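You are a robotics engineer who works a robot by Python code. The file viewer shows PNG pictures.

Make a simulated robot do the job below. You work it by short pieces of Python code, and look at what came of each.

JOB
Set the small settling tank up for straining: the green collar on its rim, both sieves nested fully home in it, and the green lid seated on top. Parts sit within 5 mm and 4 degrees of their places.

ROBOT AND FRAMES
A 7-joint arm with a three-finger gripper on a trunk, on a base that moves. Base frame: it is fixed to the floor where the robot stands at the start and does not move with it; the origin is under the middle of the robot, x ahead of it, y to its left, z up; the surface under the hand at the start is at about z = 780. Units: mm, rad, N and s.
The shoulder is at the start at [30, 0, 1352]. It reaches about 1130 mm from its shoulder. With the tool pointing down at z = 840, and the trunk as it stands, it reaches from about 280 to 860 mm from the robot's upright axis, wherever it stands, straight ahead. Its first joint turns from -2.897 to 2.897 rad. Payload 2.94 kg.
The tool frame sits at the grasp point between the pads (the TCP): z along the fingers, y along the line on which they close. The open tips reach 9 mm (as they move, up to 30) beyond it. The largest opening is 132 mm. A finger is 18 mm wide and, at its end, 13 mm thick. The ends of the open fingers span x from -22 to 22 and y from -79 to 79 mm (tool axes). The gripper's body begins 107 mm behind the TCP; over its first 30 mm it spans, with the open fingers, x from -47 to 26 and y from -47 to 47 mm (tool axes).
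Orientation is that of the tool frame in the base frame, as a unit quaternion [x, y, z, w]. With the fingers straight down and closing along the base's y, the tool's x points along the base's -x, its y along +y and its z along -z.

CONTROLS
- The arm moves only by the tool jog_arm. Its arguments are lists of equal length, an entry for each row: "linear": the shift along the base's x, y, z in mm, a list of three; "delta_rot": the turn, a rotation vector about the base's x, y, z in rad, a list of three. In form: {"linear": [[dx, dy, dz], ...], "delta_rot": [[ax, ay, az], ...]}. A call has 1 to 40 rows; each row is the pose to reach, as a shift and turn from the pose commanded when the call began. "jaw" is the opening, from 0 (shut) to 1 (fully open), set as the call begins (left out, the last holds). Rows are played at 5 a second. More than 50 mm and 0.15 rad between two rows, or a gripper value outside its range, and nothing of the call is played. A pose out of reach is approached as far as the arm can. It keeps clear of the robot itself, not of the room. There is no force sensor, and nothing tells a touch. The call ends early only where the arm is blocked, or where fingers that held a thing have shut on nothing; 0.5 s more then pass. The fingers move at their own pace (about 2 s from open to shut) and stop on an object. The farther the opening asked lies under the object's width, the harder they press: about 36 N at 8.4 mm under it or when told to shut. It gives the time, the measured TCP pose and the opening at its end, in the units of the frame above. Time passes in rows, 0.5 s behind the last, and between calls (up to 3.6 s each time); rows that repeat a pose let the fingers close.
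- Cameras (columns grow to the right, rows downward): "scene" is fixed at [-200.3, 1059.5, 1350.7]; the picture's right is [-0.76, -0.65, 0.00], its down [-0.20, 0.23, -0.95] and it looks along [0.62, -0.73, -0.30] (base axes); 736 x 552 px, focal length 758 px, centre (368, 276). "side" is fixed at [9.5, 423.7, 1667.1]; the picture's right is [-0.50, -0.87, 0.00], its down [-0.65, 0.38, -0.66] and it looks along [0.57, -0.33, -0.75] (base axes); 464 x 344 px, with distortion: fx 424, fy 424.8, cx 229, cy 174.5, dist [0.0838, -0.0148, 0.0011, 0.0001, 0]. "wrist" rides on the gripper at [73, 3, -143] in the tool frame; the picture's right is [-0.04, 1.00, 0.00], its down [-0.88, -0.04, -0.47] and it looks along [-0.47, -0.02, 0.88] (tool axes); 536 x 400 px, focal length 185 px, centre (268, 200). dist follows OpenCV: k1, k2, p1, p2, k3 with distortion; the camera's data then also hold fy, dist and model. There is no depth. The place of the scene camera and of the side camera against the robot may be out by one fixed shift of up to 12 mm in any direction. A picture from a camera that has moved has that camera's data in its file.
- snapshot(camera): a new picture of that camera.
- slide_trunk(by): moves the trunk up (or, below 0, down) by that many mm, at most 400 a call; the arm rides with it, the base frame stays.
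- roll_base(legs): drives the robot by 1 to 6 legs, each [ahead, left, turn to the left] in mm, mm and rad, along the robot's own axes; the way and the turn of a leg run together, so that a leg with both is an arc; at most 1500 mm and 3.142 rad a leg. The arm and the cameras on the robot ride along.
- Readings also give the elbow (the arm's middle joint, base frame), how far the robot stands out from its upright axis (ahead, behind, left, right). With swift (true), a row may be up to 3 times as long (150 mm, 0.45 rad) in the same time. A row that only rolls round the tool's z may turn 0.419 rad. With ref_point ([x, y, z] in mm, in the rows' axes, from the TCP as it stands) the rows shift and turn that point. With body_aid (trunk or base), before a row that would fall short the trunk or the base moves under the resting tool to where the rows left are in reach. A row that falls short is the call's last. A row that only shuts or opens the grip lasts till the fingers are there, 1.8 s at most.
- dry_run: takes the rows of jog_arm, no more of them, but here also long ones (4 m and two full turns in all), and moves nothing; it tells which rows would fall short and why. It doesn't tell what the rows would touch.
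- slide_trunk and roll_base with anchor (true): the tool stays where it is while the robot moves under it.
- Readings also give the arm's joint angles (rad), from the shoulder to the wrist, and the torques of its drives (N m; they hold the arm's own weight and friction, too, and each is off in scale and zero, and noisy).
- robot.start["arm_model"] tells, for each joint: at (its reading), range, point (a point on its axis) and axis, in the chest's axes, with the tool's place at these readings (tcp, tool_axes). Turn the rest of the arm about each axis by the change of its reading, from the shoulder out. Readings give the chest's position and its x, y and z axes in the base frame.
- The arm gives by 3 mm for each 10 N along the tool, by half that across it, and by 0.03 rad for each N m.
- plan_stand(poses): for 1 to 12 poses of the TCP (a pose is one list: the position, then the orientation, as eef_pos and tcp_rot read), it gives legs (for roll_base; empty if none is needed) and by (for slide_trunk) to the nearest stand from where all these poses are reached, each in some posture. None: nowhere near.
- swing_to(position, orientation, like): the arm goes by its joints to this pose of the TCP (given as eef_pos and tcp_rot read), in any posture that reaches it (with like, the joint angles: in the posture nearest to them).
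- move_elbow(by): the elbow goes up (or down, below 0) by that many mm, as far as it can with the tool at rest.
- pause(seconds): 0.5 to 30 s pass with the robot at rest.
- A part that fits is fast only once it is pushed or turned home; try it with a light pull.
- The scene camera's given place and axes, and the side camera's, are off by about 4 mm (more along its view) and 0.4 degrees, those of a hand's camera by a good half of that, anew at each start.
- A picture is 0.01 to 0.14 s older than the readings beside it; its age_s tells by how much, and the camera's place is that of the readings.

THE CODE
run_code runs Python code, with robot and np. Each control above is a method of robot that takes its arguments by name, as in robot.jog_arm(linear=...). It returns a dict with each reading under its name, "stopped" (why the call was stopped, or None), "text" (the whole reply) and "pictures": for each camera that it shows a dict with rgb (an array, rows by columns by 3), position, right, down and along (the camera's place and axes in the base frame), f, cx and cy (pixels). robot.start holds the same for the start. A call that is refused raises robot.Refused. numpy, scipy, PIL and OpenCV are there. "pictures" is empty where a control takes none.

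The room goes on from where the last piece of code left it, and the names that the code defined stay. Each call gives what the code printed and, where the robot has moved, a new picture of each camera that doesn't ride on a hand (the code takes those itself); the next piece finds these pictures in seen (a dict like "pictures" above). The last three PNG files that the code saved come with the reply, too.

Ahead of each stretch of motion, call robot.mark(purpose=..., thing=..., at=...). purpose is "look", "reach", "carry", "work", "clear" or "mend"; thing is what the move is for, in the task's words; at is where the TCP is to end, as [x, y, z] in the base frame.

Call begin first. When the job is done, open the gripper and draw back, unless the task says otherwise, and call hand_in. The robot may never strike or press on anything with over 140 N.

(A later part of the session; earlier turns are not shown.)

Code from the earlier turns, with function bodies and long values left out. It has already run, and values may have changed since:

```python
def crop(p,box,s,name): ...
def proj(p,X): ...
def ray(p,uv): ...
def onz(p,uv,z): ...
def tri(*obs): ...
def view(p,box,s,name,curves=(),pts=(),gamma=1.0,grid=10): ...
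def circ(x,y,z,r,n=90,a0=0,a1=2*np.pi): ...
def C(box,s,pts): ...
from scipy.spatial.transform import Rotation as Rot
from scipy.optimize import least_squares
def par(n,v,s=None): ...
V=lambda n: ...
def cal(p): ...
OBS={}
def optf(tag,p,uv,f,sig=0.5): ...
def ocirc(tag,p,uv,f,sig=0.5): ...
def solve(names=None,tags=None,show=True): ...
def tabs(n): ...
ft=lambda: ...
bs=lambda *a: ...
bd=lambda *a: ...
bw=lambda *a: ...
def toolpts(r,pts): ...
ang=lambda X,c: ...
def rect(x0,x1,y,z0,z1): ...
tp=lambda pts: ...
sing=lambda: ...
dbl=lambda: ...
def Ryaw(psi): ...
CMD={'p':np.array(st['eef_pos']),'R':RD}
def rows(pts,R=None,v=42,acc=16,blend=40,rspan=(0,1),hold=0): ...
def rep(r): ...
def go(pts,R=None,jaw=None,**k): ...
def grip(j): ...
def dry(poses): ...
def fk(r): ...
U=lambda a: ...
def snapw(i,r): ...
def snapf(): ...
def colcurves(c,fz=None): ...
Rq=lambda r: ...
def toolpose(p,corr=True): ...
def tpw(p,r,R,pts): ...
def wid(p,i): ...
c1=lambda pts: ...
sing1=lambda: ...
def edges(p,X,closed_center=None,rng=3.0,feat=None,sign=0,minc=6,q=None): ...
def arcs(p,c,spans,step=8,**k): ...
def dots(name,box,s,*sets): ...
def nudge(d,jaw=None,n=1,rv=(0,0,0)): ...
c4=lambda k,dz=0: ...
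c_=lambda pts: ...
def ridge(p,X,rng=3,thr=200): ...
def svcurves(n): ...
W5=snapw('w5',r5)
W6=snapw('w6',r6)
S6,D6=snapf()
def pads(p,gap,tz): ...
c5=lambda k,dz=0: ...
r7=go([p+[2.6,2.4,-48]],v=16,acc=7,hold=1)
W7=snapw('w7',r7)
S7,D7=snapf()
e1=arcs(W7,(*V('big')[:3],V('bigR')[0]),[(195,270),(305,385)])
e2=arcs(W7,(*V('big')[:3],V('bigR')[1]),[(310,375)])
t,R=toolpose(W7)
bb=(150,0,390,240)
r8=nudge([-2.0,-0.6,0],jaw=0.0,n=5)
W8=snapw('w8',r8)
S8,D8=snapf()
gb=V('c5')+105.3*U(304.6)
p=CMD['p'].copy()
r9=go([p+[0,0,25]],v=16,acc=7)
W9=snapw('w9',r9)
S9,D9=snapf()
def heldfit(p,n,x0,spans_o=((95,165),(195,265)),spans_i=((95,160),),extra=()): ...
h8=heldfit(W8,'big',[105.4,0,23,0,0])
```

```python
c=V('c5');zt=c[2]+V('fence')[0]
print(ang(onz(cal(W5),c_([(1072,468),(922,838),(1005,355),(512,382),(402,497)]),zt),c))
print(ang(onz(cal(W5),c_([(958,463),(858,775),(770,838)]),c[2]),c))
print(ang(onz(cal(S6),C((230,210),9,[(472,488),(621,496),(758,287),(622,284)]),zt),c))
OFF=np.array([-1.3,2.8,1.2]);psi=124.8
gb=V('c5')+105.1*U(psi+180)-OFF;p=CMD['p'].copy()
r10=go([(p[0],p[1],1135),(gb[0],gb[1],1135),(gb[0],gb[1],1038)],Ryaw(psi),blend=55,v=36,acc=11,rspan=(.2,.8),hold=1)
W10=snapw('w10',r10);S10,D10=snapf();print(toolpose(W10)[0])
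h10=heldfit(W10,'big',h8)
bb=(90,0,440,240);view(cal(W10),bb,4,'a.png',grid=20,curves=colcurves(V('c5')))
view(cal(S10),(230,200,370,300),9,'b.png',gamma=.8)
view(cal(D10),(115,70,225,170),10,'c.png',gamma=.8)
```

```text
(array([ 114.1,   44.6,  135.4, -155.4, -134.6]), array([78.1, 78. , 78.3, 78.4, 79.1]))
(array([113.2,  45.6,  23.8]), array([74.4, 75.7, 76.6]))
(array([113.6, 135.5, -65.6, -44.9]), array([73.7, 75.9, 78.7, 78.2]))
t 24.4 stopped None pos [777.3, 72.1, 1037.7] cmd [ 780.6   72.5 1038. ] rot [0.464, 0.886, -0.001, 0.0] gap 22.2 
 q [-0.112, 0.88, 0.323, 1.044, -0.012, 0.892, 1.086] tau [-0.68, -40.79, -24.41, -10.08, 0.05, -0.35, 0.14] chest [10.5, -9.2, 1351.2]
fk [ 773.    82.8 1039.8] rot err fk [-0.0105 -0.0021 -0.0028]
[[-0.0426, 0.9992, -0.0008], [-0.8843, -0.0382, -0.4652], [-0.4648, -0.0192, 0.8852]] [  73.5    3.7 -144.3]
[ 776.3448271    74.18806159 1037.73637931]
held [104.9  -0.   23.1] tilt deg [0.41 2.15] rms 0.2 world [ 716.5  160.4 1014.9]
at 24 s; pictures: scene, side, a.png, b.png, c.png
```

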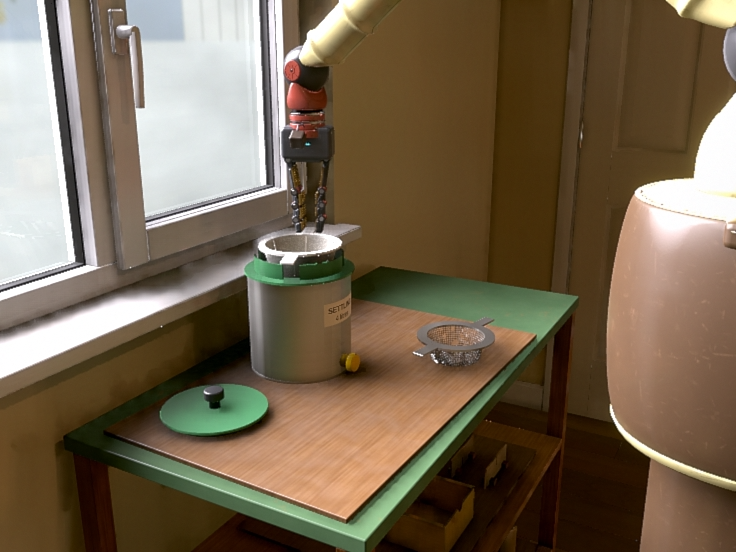

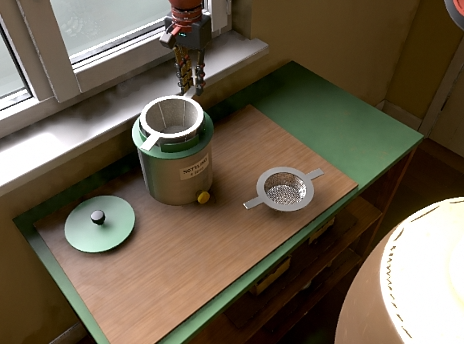

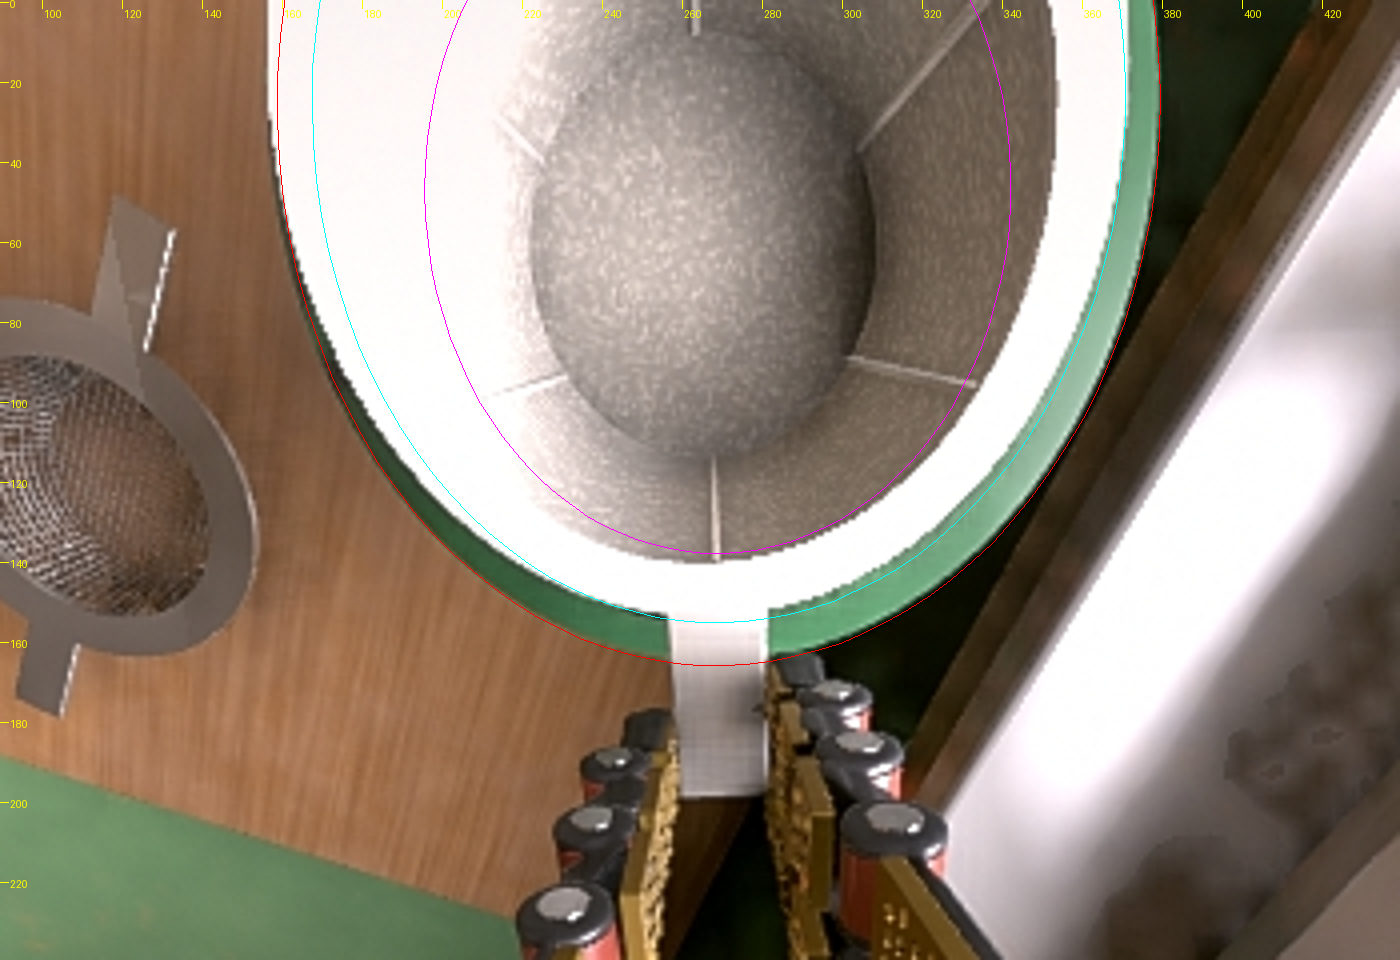

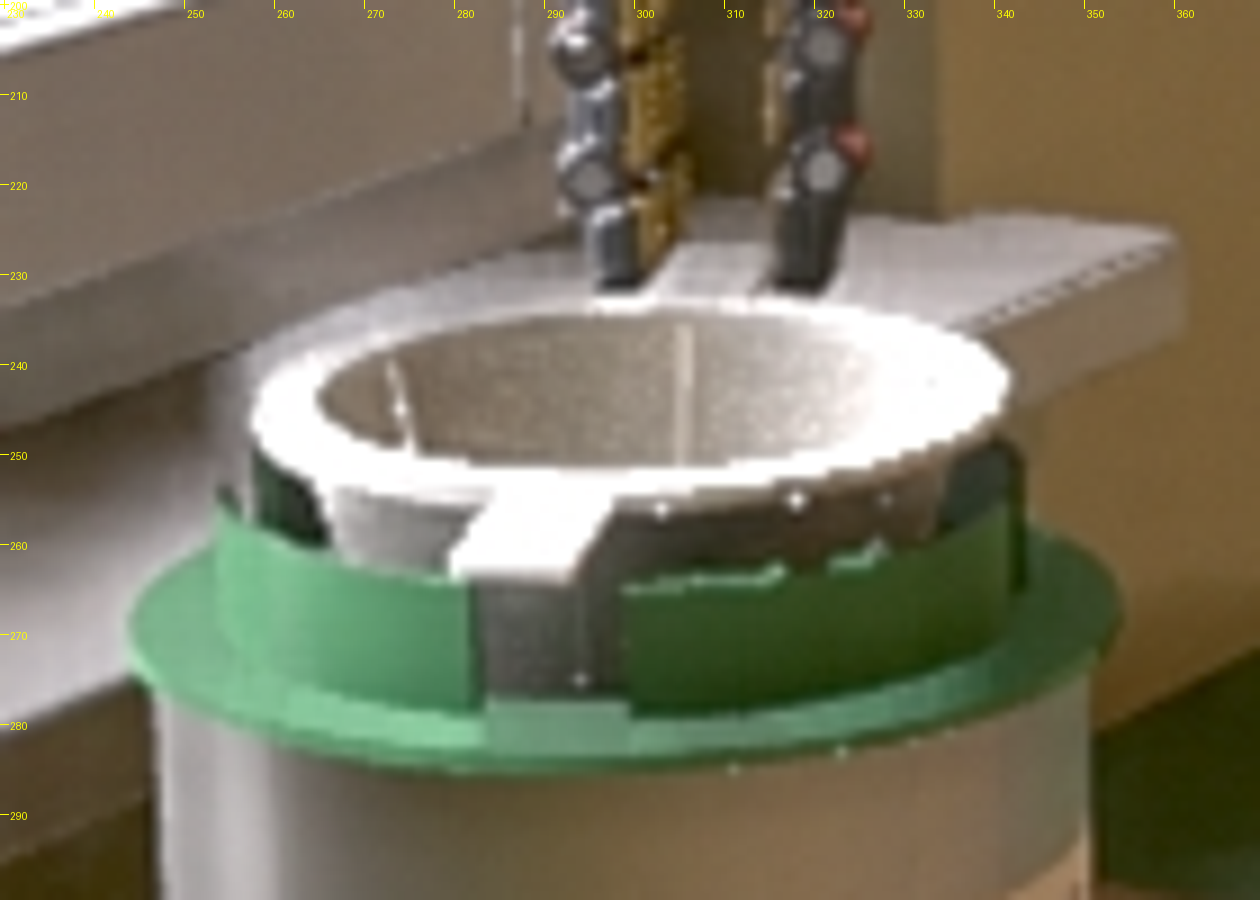

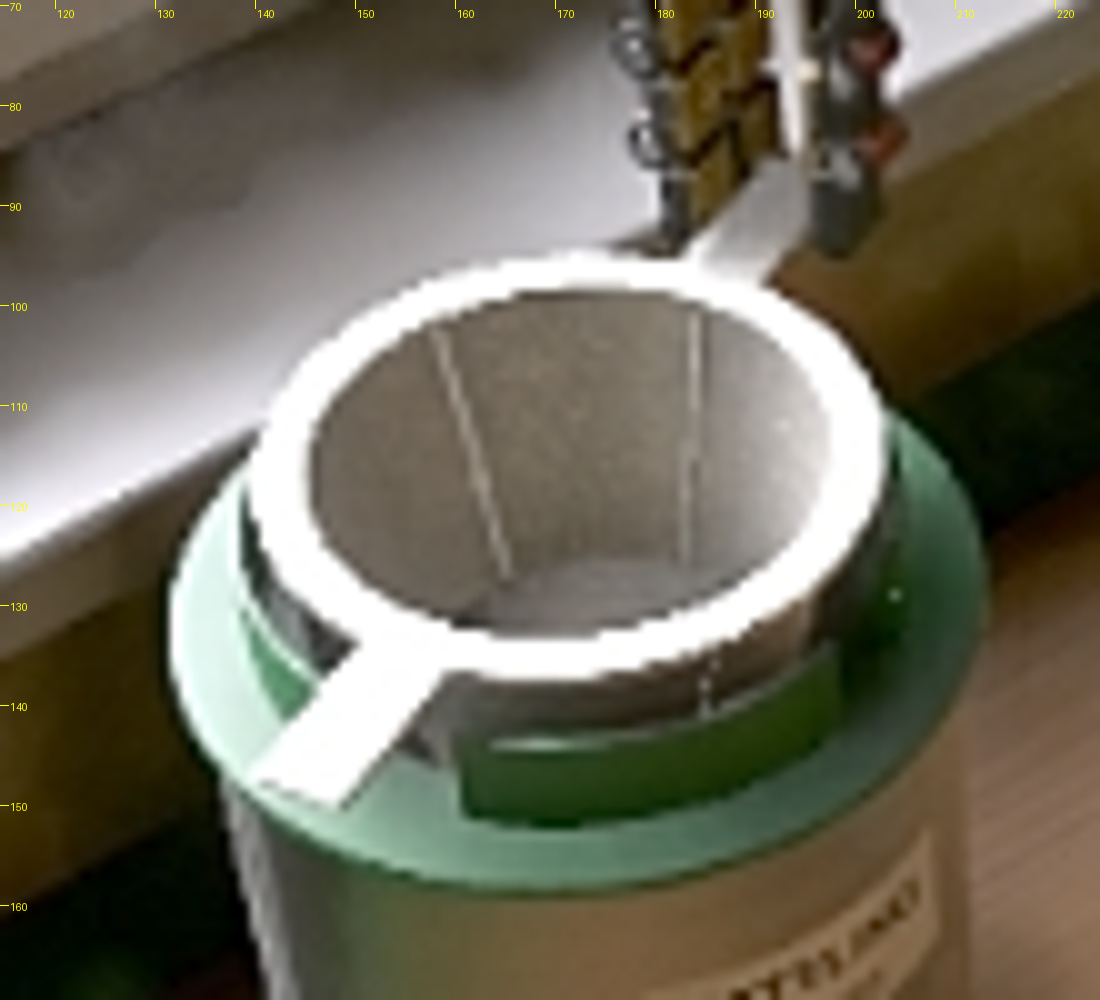

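```python
green=lambda im:im[...,1]-im[...,0]
e1=np.r_[arcs(W10,c5(0)(),[(320,385)],step=5,rng=2.5),arcs(W10,c5(0)(),[(255,295)],step=5,rng=2.2)]
ocirc('co_w10',W10,e1,c5(0))
par('big10',[716.5,160.4,1014.9,124.8]);B=lambda k,n='big10':(lambda:(*V(n)[:3],V('bigR')[k]))
e2=arcs(W10,B(0)(),[(220,290),(320,390)]);e3=arcs(W10,B(1)(),[(310,390)])
ocirc('bo_w10',W10,e2,B(0));ocirc('bi_w10',W10,e3,B(1))
optf('bt_w10',W10,C((90,0),4,[(680,798)]),lambda:tabs('big10')[3])
optf('st_w10',W10,C((90,0),4,[(173,230),(116,194),(60,716),(15,696)]),lambda:tabs('sm'),.7)
ocirc('bo_s10',S10,C((230,200),9,[(252,415),(320,356),(480,315),(850,305),(960,336),(1011,382),(940,440),(760,486)]),B(0))
ocirc('bi_s10',S10,C((230,200),9,[(317,402),(420,344),(600,315),(420,455),(590,469),(760,455)]),B(1))
optf('bt_s10',S10,C((230,200),9,[(446,565),(577,570)]),lambda:tabs('big10')[:2],.7)
ocirc('bo_d10',D10,C((115,70),10,[(250,470),(300,365),(420,287),(580,253),(820,318),(886,440),(830,575),(700,650),(550,680),(290,585)]),B(0))
ocirc('bi_d10',D10,C((115,70),10,[(308,470),(380,355),(590,290),(780,335),(830,440),(740,580),(550,636),(380,595)]),B(1))
optf('bt_d10',D10,C((115,70),10,[(255,777),(338,806)]),lambda:tabs('big10')[:2],.7)
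solve(show=['wrist_r','wrist_t','c5','w10_t','w10_r','sm','big10','tank','tip42'])
t,R=toolpose(W10);print(t,R.T@(V('big10')[:3]-t))
view(cal(W10),bb,4,'a.png',grid=20,curves=colcurves(V('c5'))[:1]+svcurves('big10'));dots('a.png',bb,4,e1,e2,e3)
```

```text
wrist_r [ 0.0022 -0.0016 -0.0011] +- [0.0016 0.0015 0.0014]
wrist_t [-2.77 -2.78  1.8 ] +- [0.3 0.6 0.9]
sm [520.77 -43.5  831.16  89.78] +- [0.5 0.5 1.2 0.2]
tank [719.03 162.06 967.23] +- [0.6 0.5 1.2]
tip42 [30.26] +- [1.1]
c5 [718.9  161.36 971.03] +- [0.5 0.5 1.1]
w10_t [ 0.61 -0.3   0.08] +- [0.6 0.5 0.5]
w10_r [-0.0017 -0.0006  0.0013] +- [0.0018 0.0016 0.0018]
big10 [ 716.62  159.97 1014.26  124.83] +- [0.5 0.5 1.1 0.2]
bad: {'pad_w': 1.7, 'cfi_w1': 1.7, 'ci_w2': 2.5, 'co_w6': 1.8, 'pad6_s': 1.3} cost 184.78495614077815
[ 777.12384609   73.6989735  1037.94506838] [105.34941781  -0.36966048  23.76262852]
at 24 s; pictures: a.png
```

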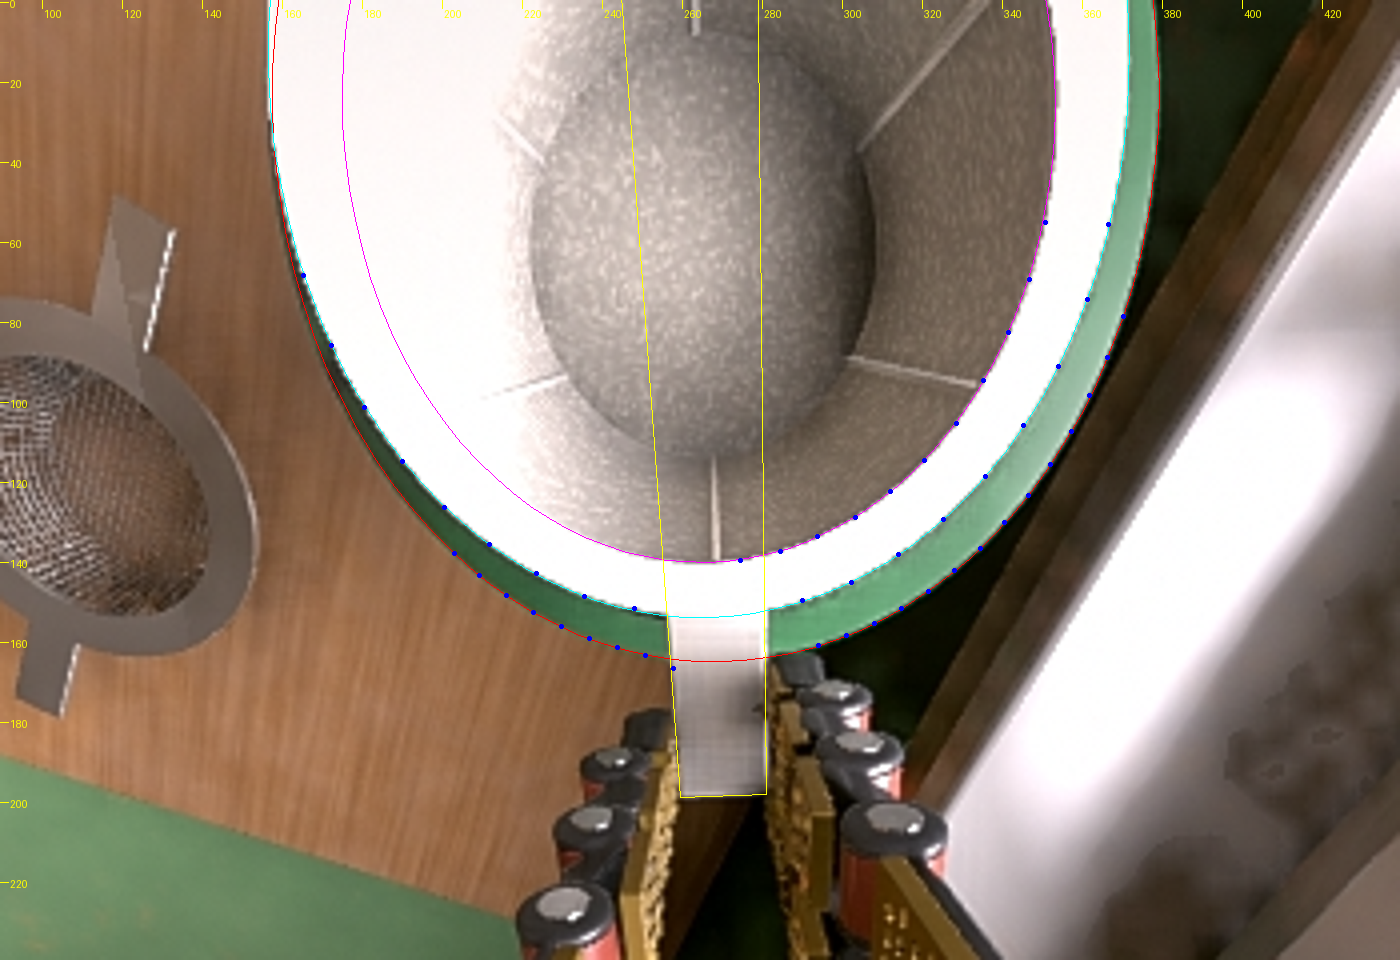

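```python
p=CMD['p'].copy()
r11=go([p+[1.3,0.8,-12]],v=6,acc=4,hold=1)
W11=snapw('w11',r11);S11,D11=snapf()
def wristloc(p,spans=((320,385),(255,285))):
    for rng in (4,2.2):
        e=arcs(p,c5(0)(),spans,step=5,rng=rng,feat=green,sign=-1,minc=4);ocirc('co_'+p['id'],p,e,c5(0))
        solve([p['id']+'_t',p['id']+'_r'],[t for t in OBS if t.endswith('_'+p['id'])],show=False)
    return e
e0=arcs(W11,(*V('sm')[:3],V('smR')[0]),[(-70,70)],step=12);ocirc('smo_w11',W11,e0,lambda:(*V('sm')[:3],V('smR')[0]),1.0)
e1=wristloc(W11)
t,R=toolpose(W11);hb=np.array([105.35,-.37,23.76]);print(t,t+R@hb,t+R@hb-V('c5'))
view(cal(W11),bb,4,'a.png',grid=20,curves=colcurves(V('c5'))[:2]);dots('a.png',bb,4,e1,e0)
view(cal(S11),(230,200,370,300),9,'b.png',gamma=.8)
```

```text
t 25.5 stopped None pos [780.7, 74.6, 1027.0] cmd [ 781.9   73.3 1026. ] rot [0.464, 0.886, -0.001, 0.0] gap 22.2 
 q [-0.113, 0.904, 0.321, 1.026, -0.012, 0.887, 1.087] tau [-1.07, -39.77, -25.09, -10.78, 0.06, -0.18, 0.18] chest [10.4, -9.1, 1351.2]
fk [ 776.4   84.  1029.4] rot err fk [-0.0105 -0.0032 -0.0028]
[[-0.0444, 0.9991, 0.0001], [-0.8837, -0.0393, -0.4666], [-0.466, -0.0209, 0.8845]] [  71.9    3.4 -144.5]
bad: {} cost 3.389628842989149
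bad: {} cost 3.381357524885777
[ 780.18160466   74.94154837 1026.7967936 ] [ 719.80646005  161.28312552 1003.04525369] [ 0.90593668 -0.07839115 32.01723922]
at 26 s; pictures: scene, side, a.png, b.png
```

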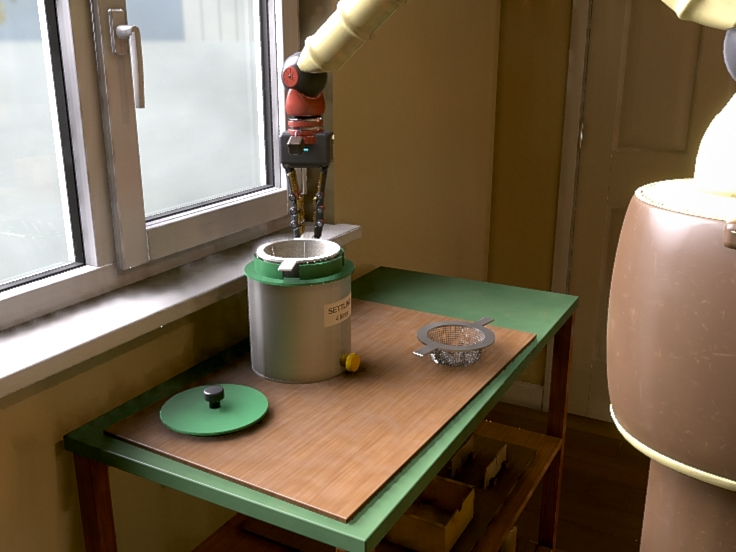

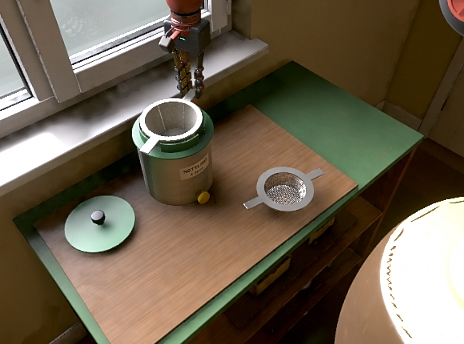

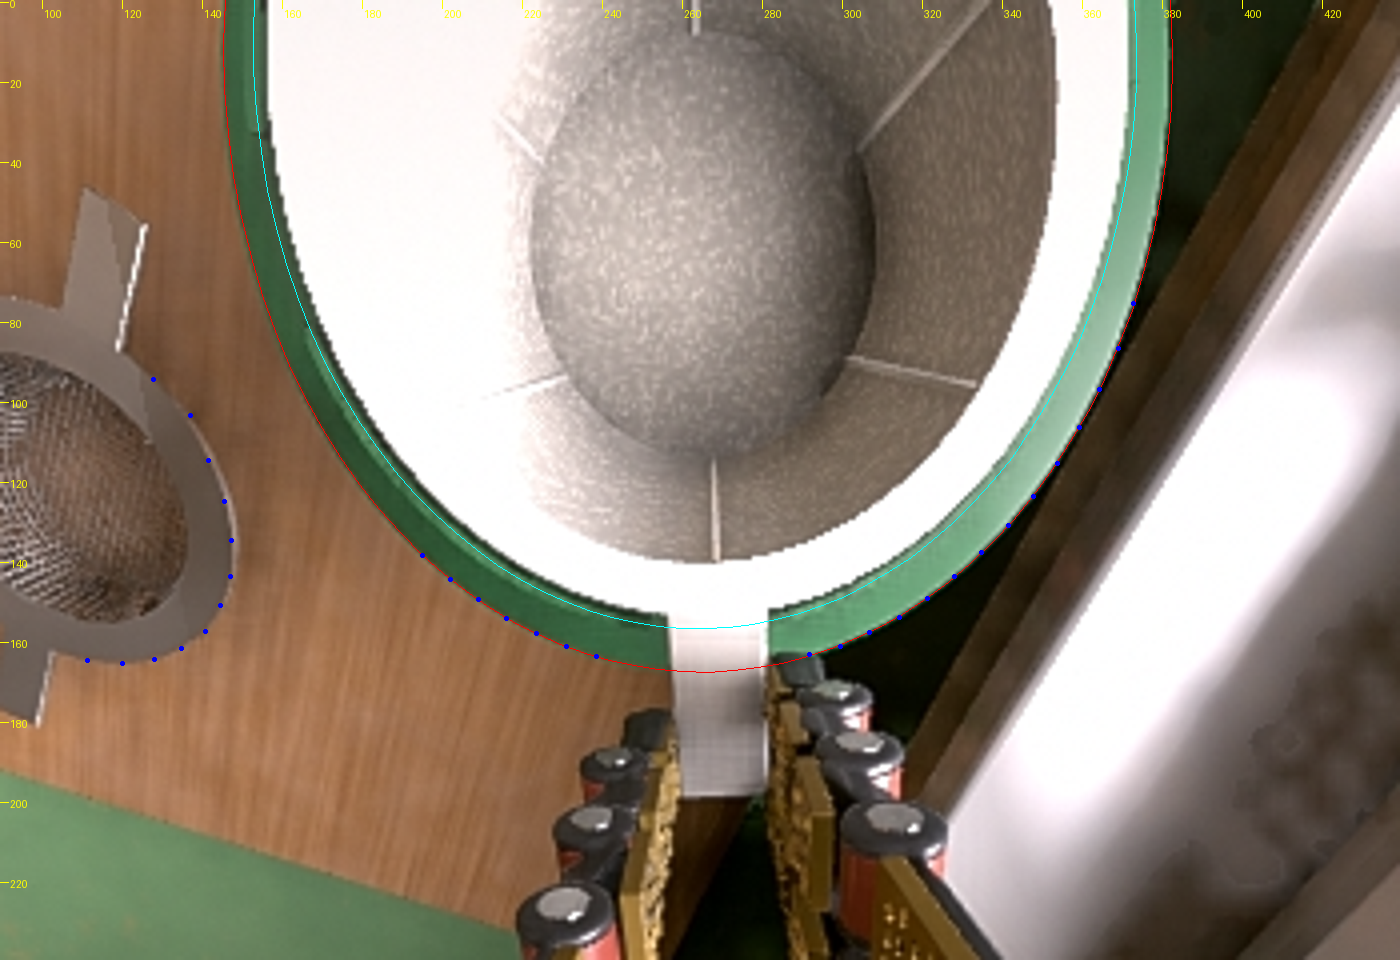

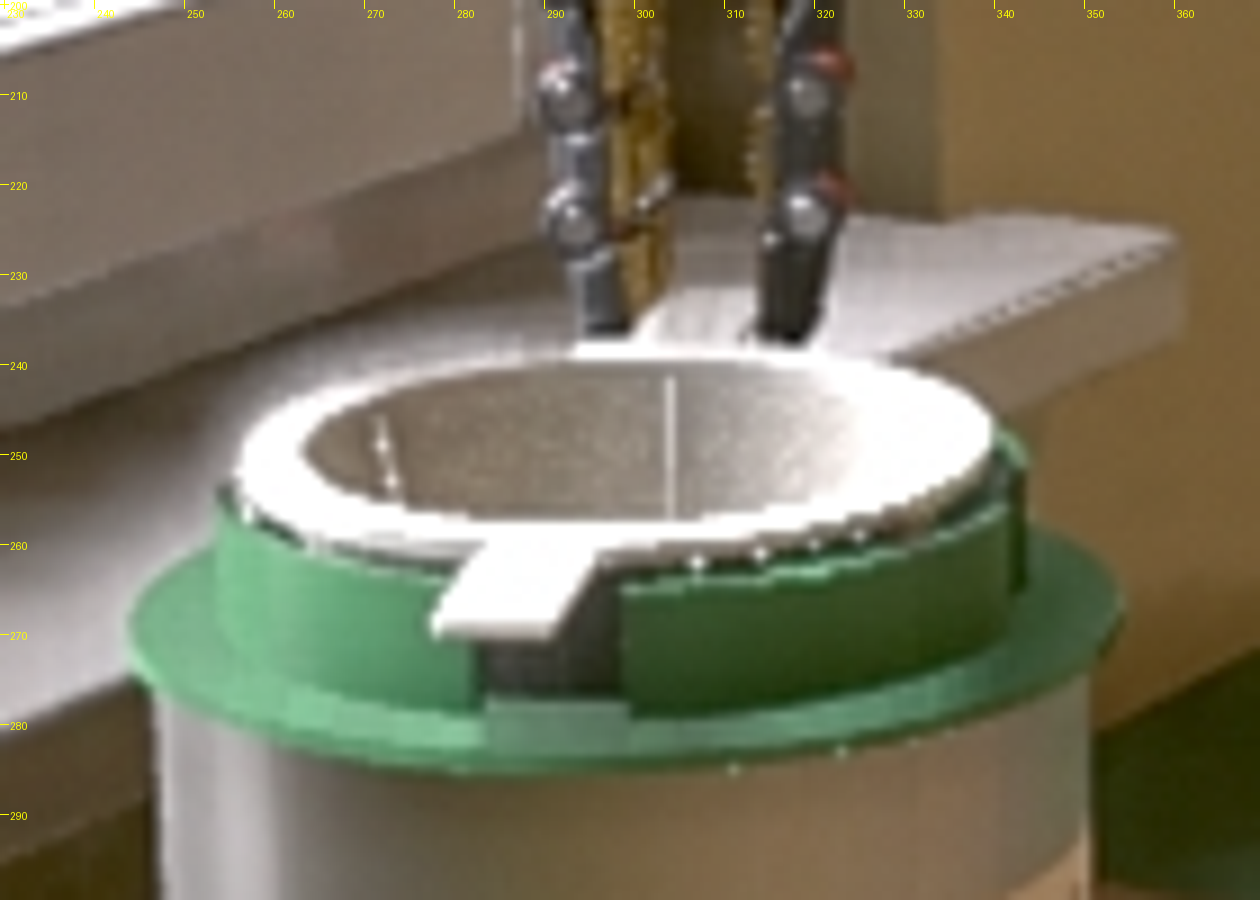

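```python
p=CMD['p'].copy()
r12=go([p+[-.9,-.2,-5],p+[-.9,-.2,-25.2]],v=5,acc=3,blend=2,hold=1)
W12=snapw('w12',r12);S12,D12=snapf()
e1=wristloc(W12,((325,385),(240,285)))
t,R=toolpose(W12);print(t,t+R@hb-V('c5'))
h12=heldfit(W12,'big',h8)
view(cal(W12),bb,4,'a.png',grid=20,curves=colcurves(V('c5'))[:2]);dots('a.png',bb,4,e1)
view(cal(S12),(230,200,370,300),9,'b.png',gamma=.8)
view(cal(D12),(115,70,225,170),10,'c.png',gamma=.8)
```

```text
t 27.4 stopped None pos [780.1, 73.4, 1002.3] cmd [ 781.    73.1 1000.8] rot [0.464, 0.886, 0.002, 0.0] gap 22.2 
 q [-0.11, 0.935, 0.332, 1.012, -0.007, 0.855, 1.082] tau [0.02, -37.75, -22.59, -8.8, -0.06, -0.04, 0.16] chest [10.1, -8.9, 1351.2]
fk [ 776.3   83.  1004.9] rot err fk [-0.0062 -0.0069 -0.0037]
[[-0.04, 0.9993, -0.0001], [-0.8835, -0.0355, -0.4671], [-0.4667, -0.0186, 0.8842]] [  73.     3.6 -145.5]
bad: {'co_w12': 1.4} cost 17.783112976478037
bad: {} cost 12.275378322521533
[ 779.01655471   75.41767073 1002.52945303] [-0.32954352  0.39075646  7.94613085]
held [ 1.043e+02 -1.000e-01  2.320e+01] tilt deg [0.44 3.81] rms 0.21 world [719.4 161.1 979.5]
at 27 s; pictures: scene, side, a.png, b.png, c.png
```

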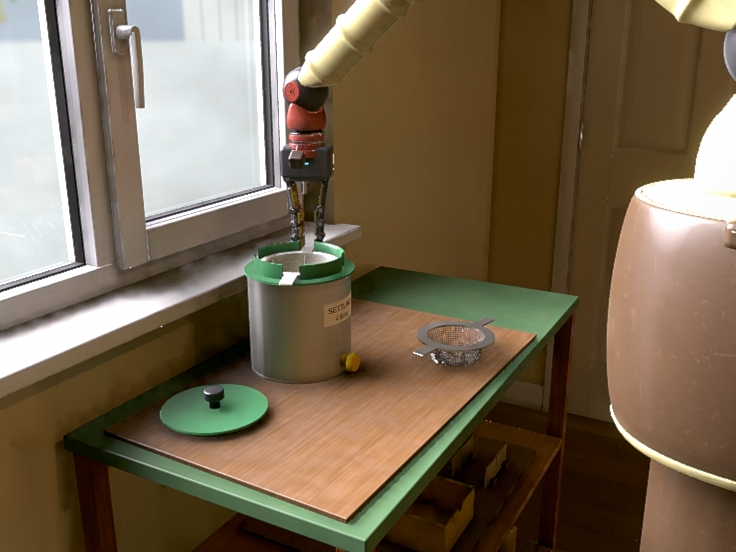

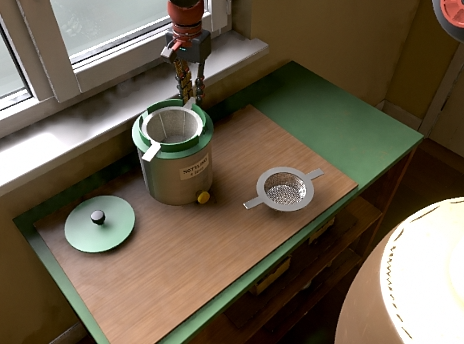

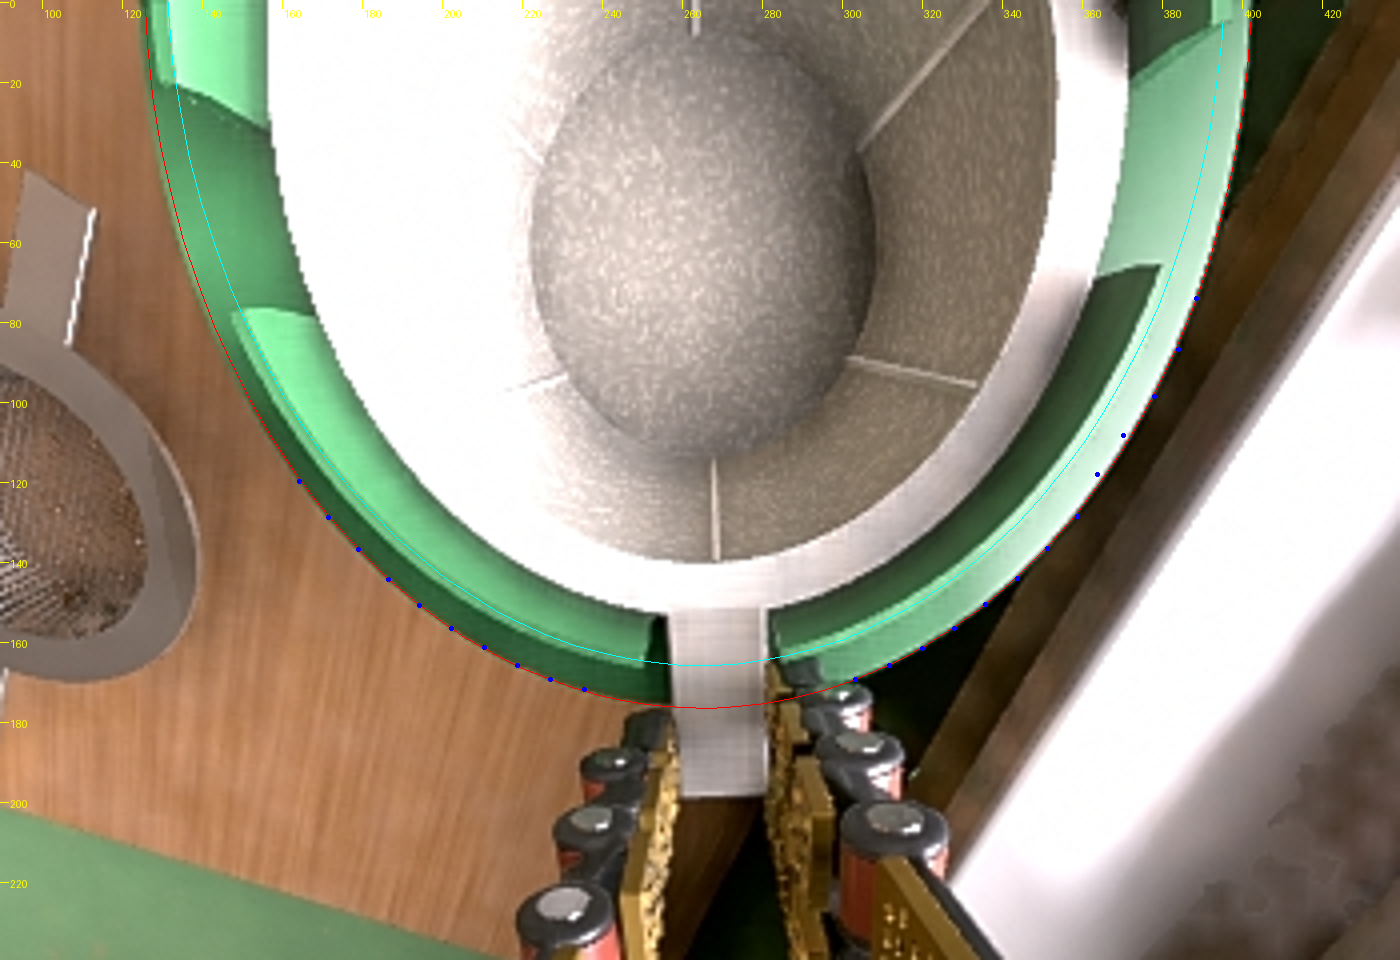

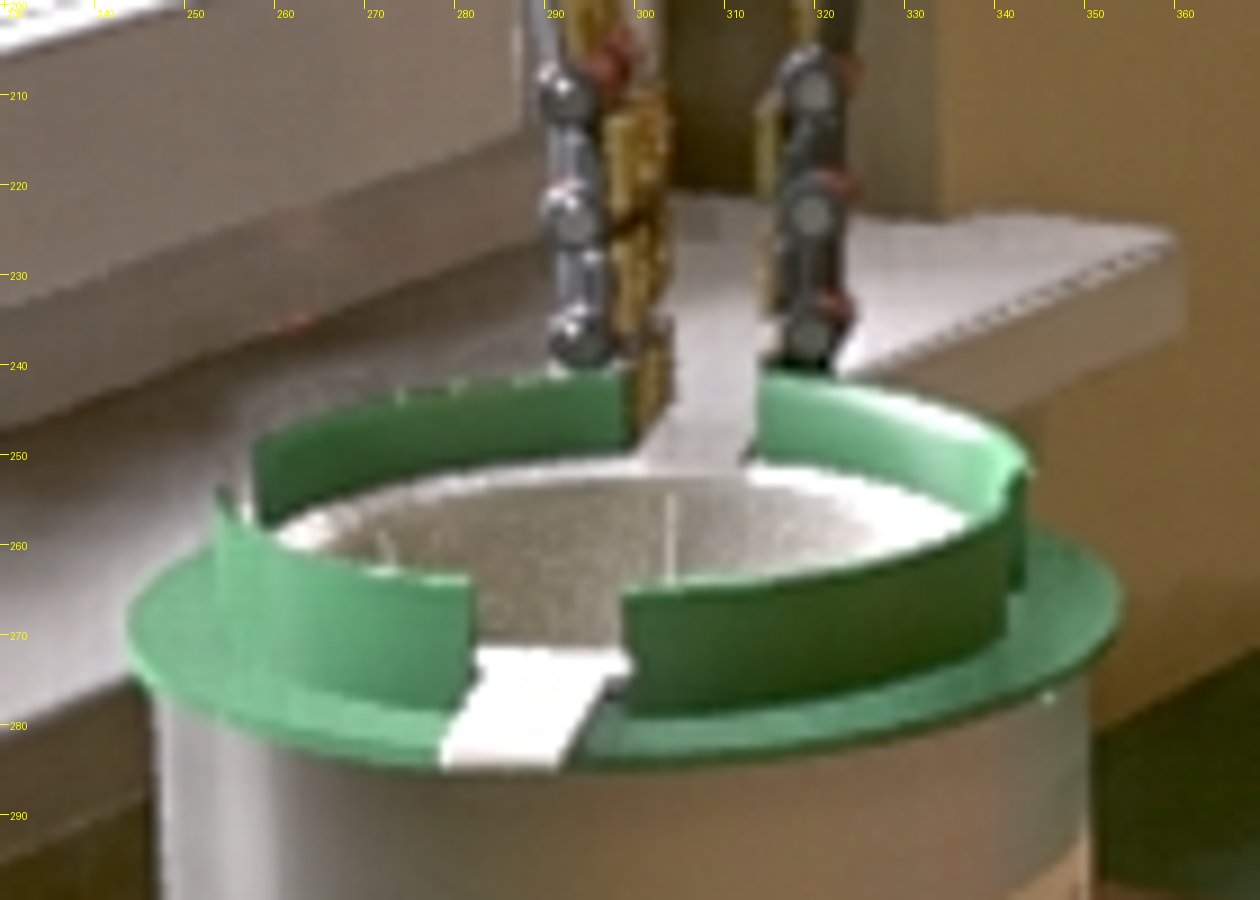

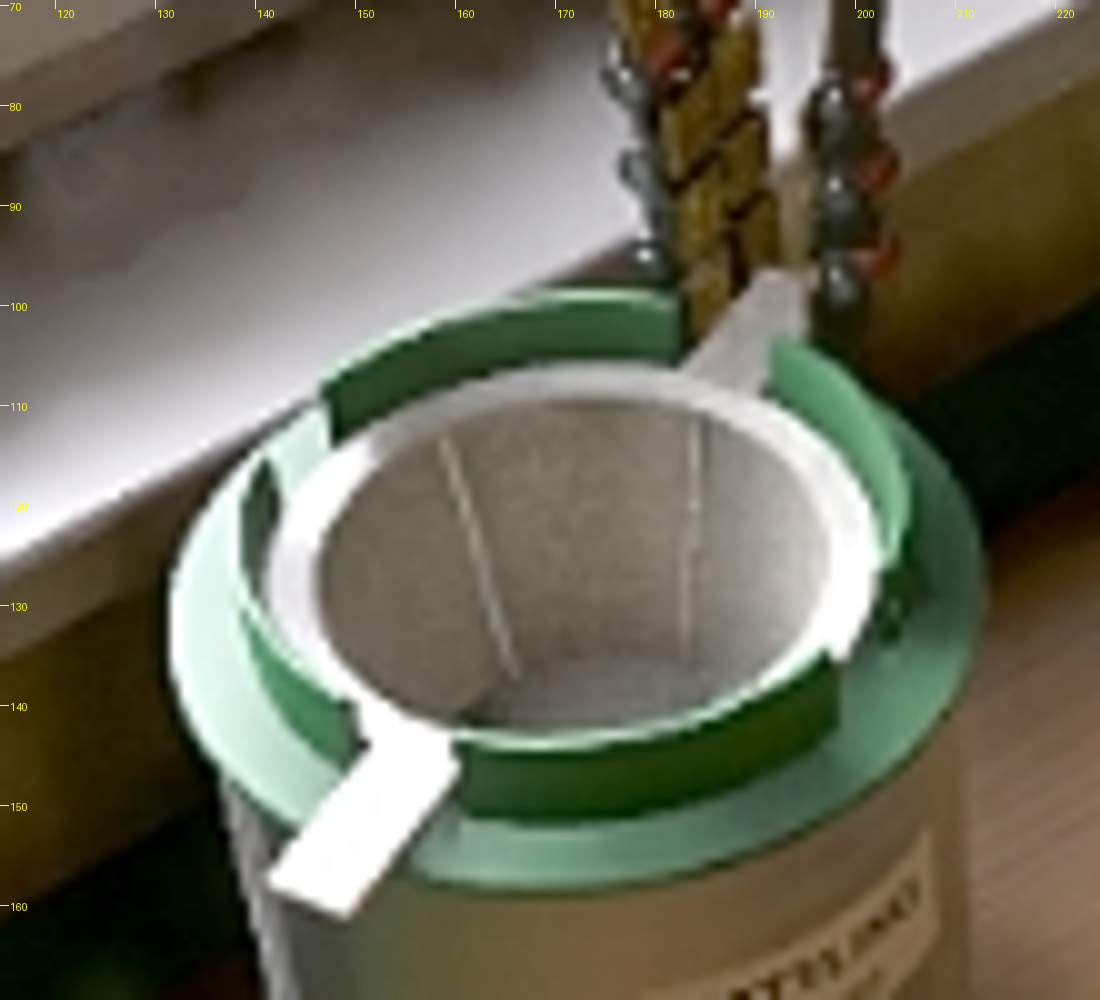

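```python
robot.mark(purpose='clear',thing='deep fine sieve',at=[779,75,1050])
r=grip(0.27)
W13=snapw('w13',r)
OFF=np.array([-1.8,2.3,1.5])
g=V('sm')[:3]+105*U(V('sm')[3]+180);print(g)
robot.mark(purpose='reach',thing='shallow coarse sieve',at=[float(g[0]),float(g[1]),853])
p=CMD['p'].copy();h=g-OFF
r14=go([(p[0]+1,p[1]-1.5,1075),(h[0],h[1],975),(h[0],h[1],893)],Ryaw(V('sm')[3]),jaw=.32,blend=45,rspan=(.14,.88),hold=1)
W14=snapw('w14',r14);S14,D14=snapf();print(toolpose(W14)[0])
view(cal(W14),(130,0,430,240),5,'a.png',curves=svcurves('sm'),grid=20)
par('big13',[*V('c5')[:2],V('c5')[2]+4,124.8])
view(cal(S14),(230,220,370,300),9,'b.png',gamma=.8,curves=colcurves(V('c5'))[:1]+svcurves('big13'))
view(cal(D14),(115,80,225,180),10,'c.png',gamma=.8,curves=colcurves(V('c5'))[:1]+svcurves('big13'))
```

```text
t 28.4 stopped None pos [780.2, 73.5, 1001.8] cmd [ 781.    73.1 1000.8] rot [0.465, 0.885, 0.003, -0.001] gap 35.9 
 q [-0.11, 0.935, 0.332, 1.012, -0.003, 0.852, 1.079] tau [-1.26, -38.46, -22.34, -8.69, -0.03, -0.4, 0.21] chest [10.1, -9.2, 1351.2]
fk [ 777.1   83.7 1005. ] rot err fk [-0.0026 -0.0096 -0.0034]
[[-0.0418, 0.9992, 0.0031], [-0.8847, -0.0356, -0.4648], [-0.4643, -0.0221, 0.8855]] [  72.4    5.2 -144.9]
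[ 520.36385081 -148.50420862  831.15655462]
t 31.6 stopped None pos [521.0, -146.4, 891.8] cmd [ 522.2 -150.8  893. ] rot [0.707, 0.707, 0.0, -0.002] gap 42.0 
 q [0.278, 0.607, 0.71, 1.555, -0.014, 0.265, 1.309] tau [-0.43, -29.74, -17.81, -3.79, -0.08, -0.38, 0.19] chest [8.0, -10.6, 1352.0]
fk [ 516.4 -138.9  896.2] rot err fk [-0.0052 -0.0027  0.0013]
[[-0.0425, 0.9991, 0.0057], [-0.8827, -0.0348, -0.4687], [-0.4681, -0.0249, 0.8832]] [  72.3    2.7 -145.7]
[ 519.43406938 -145.89593506  893.57553691]
at 32 s; pictures: scene, side, a.png, b.png, c.png
```

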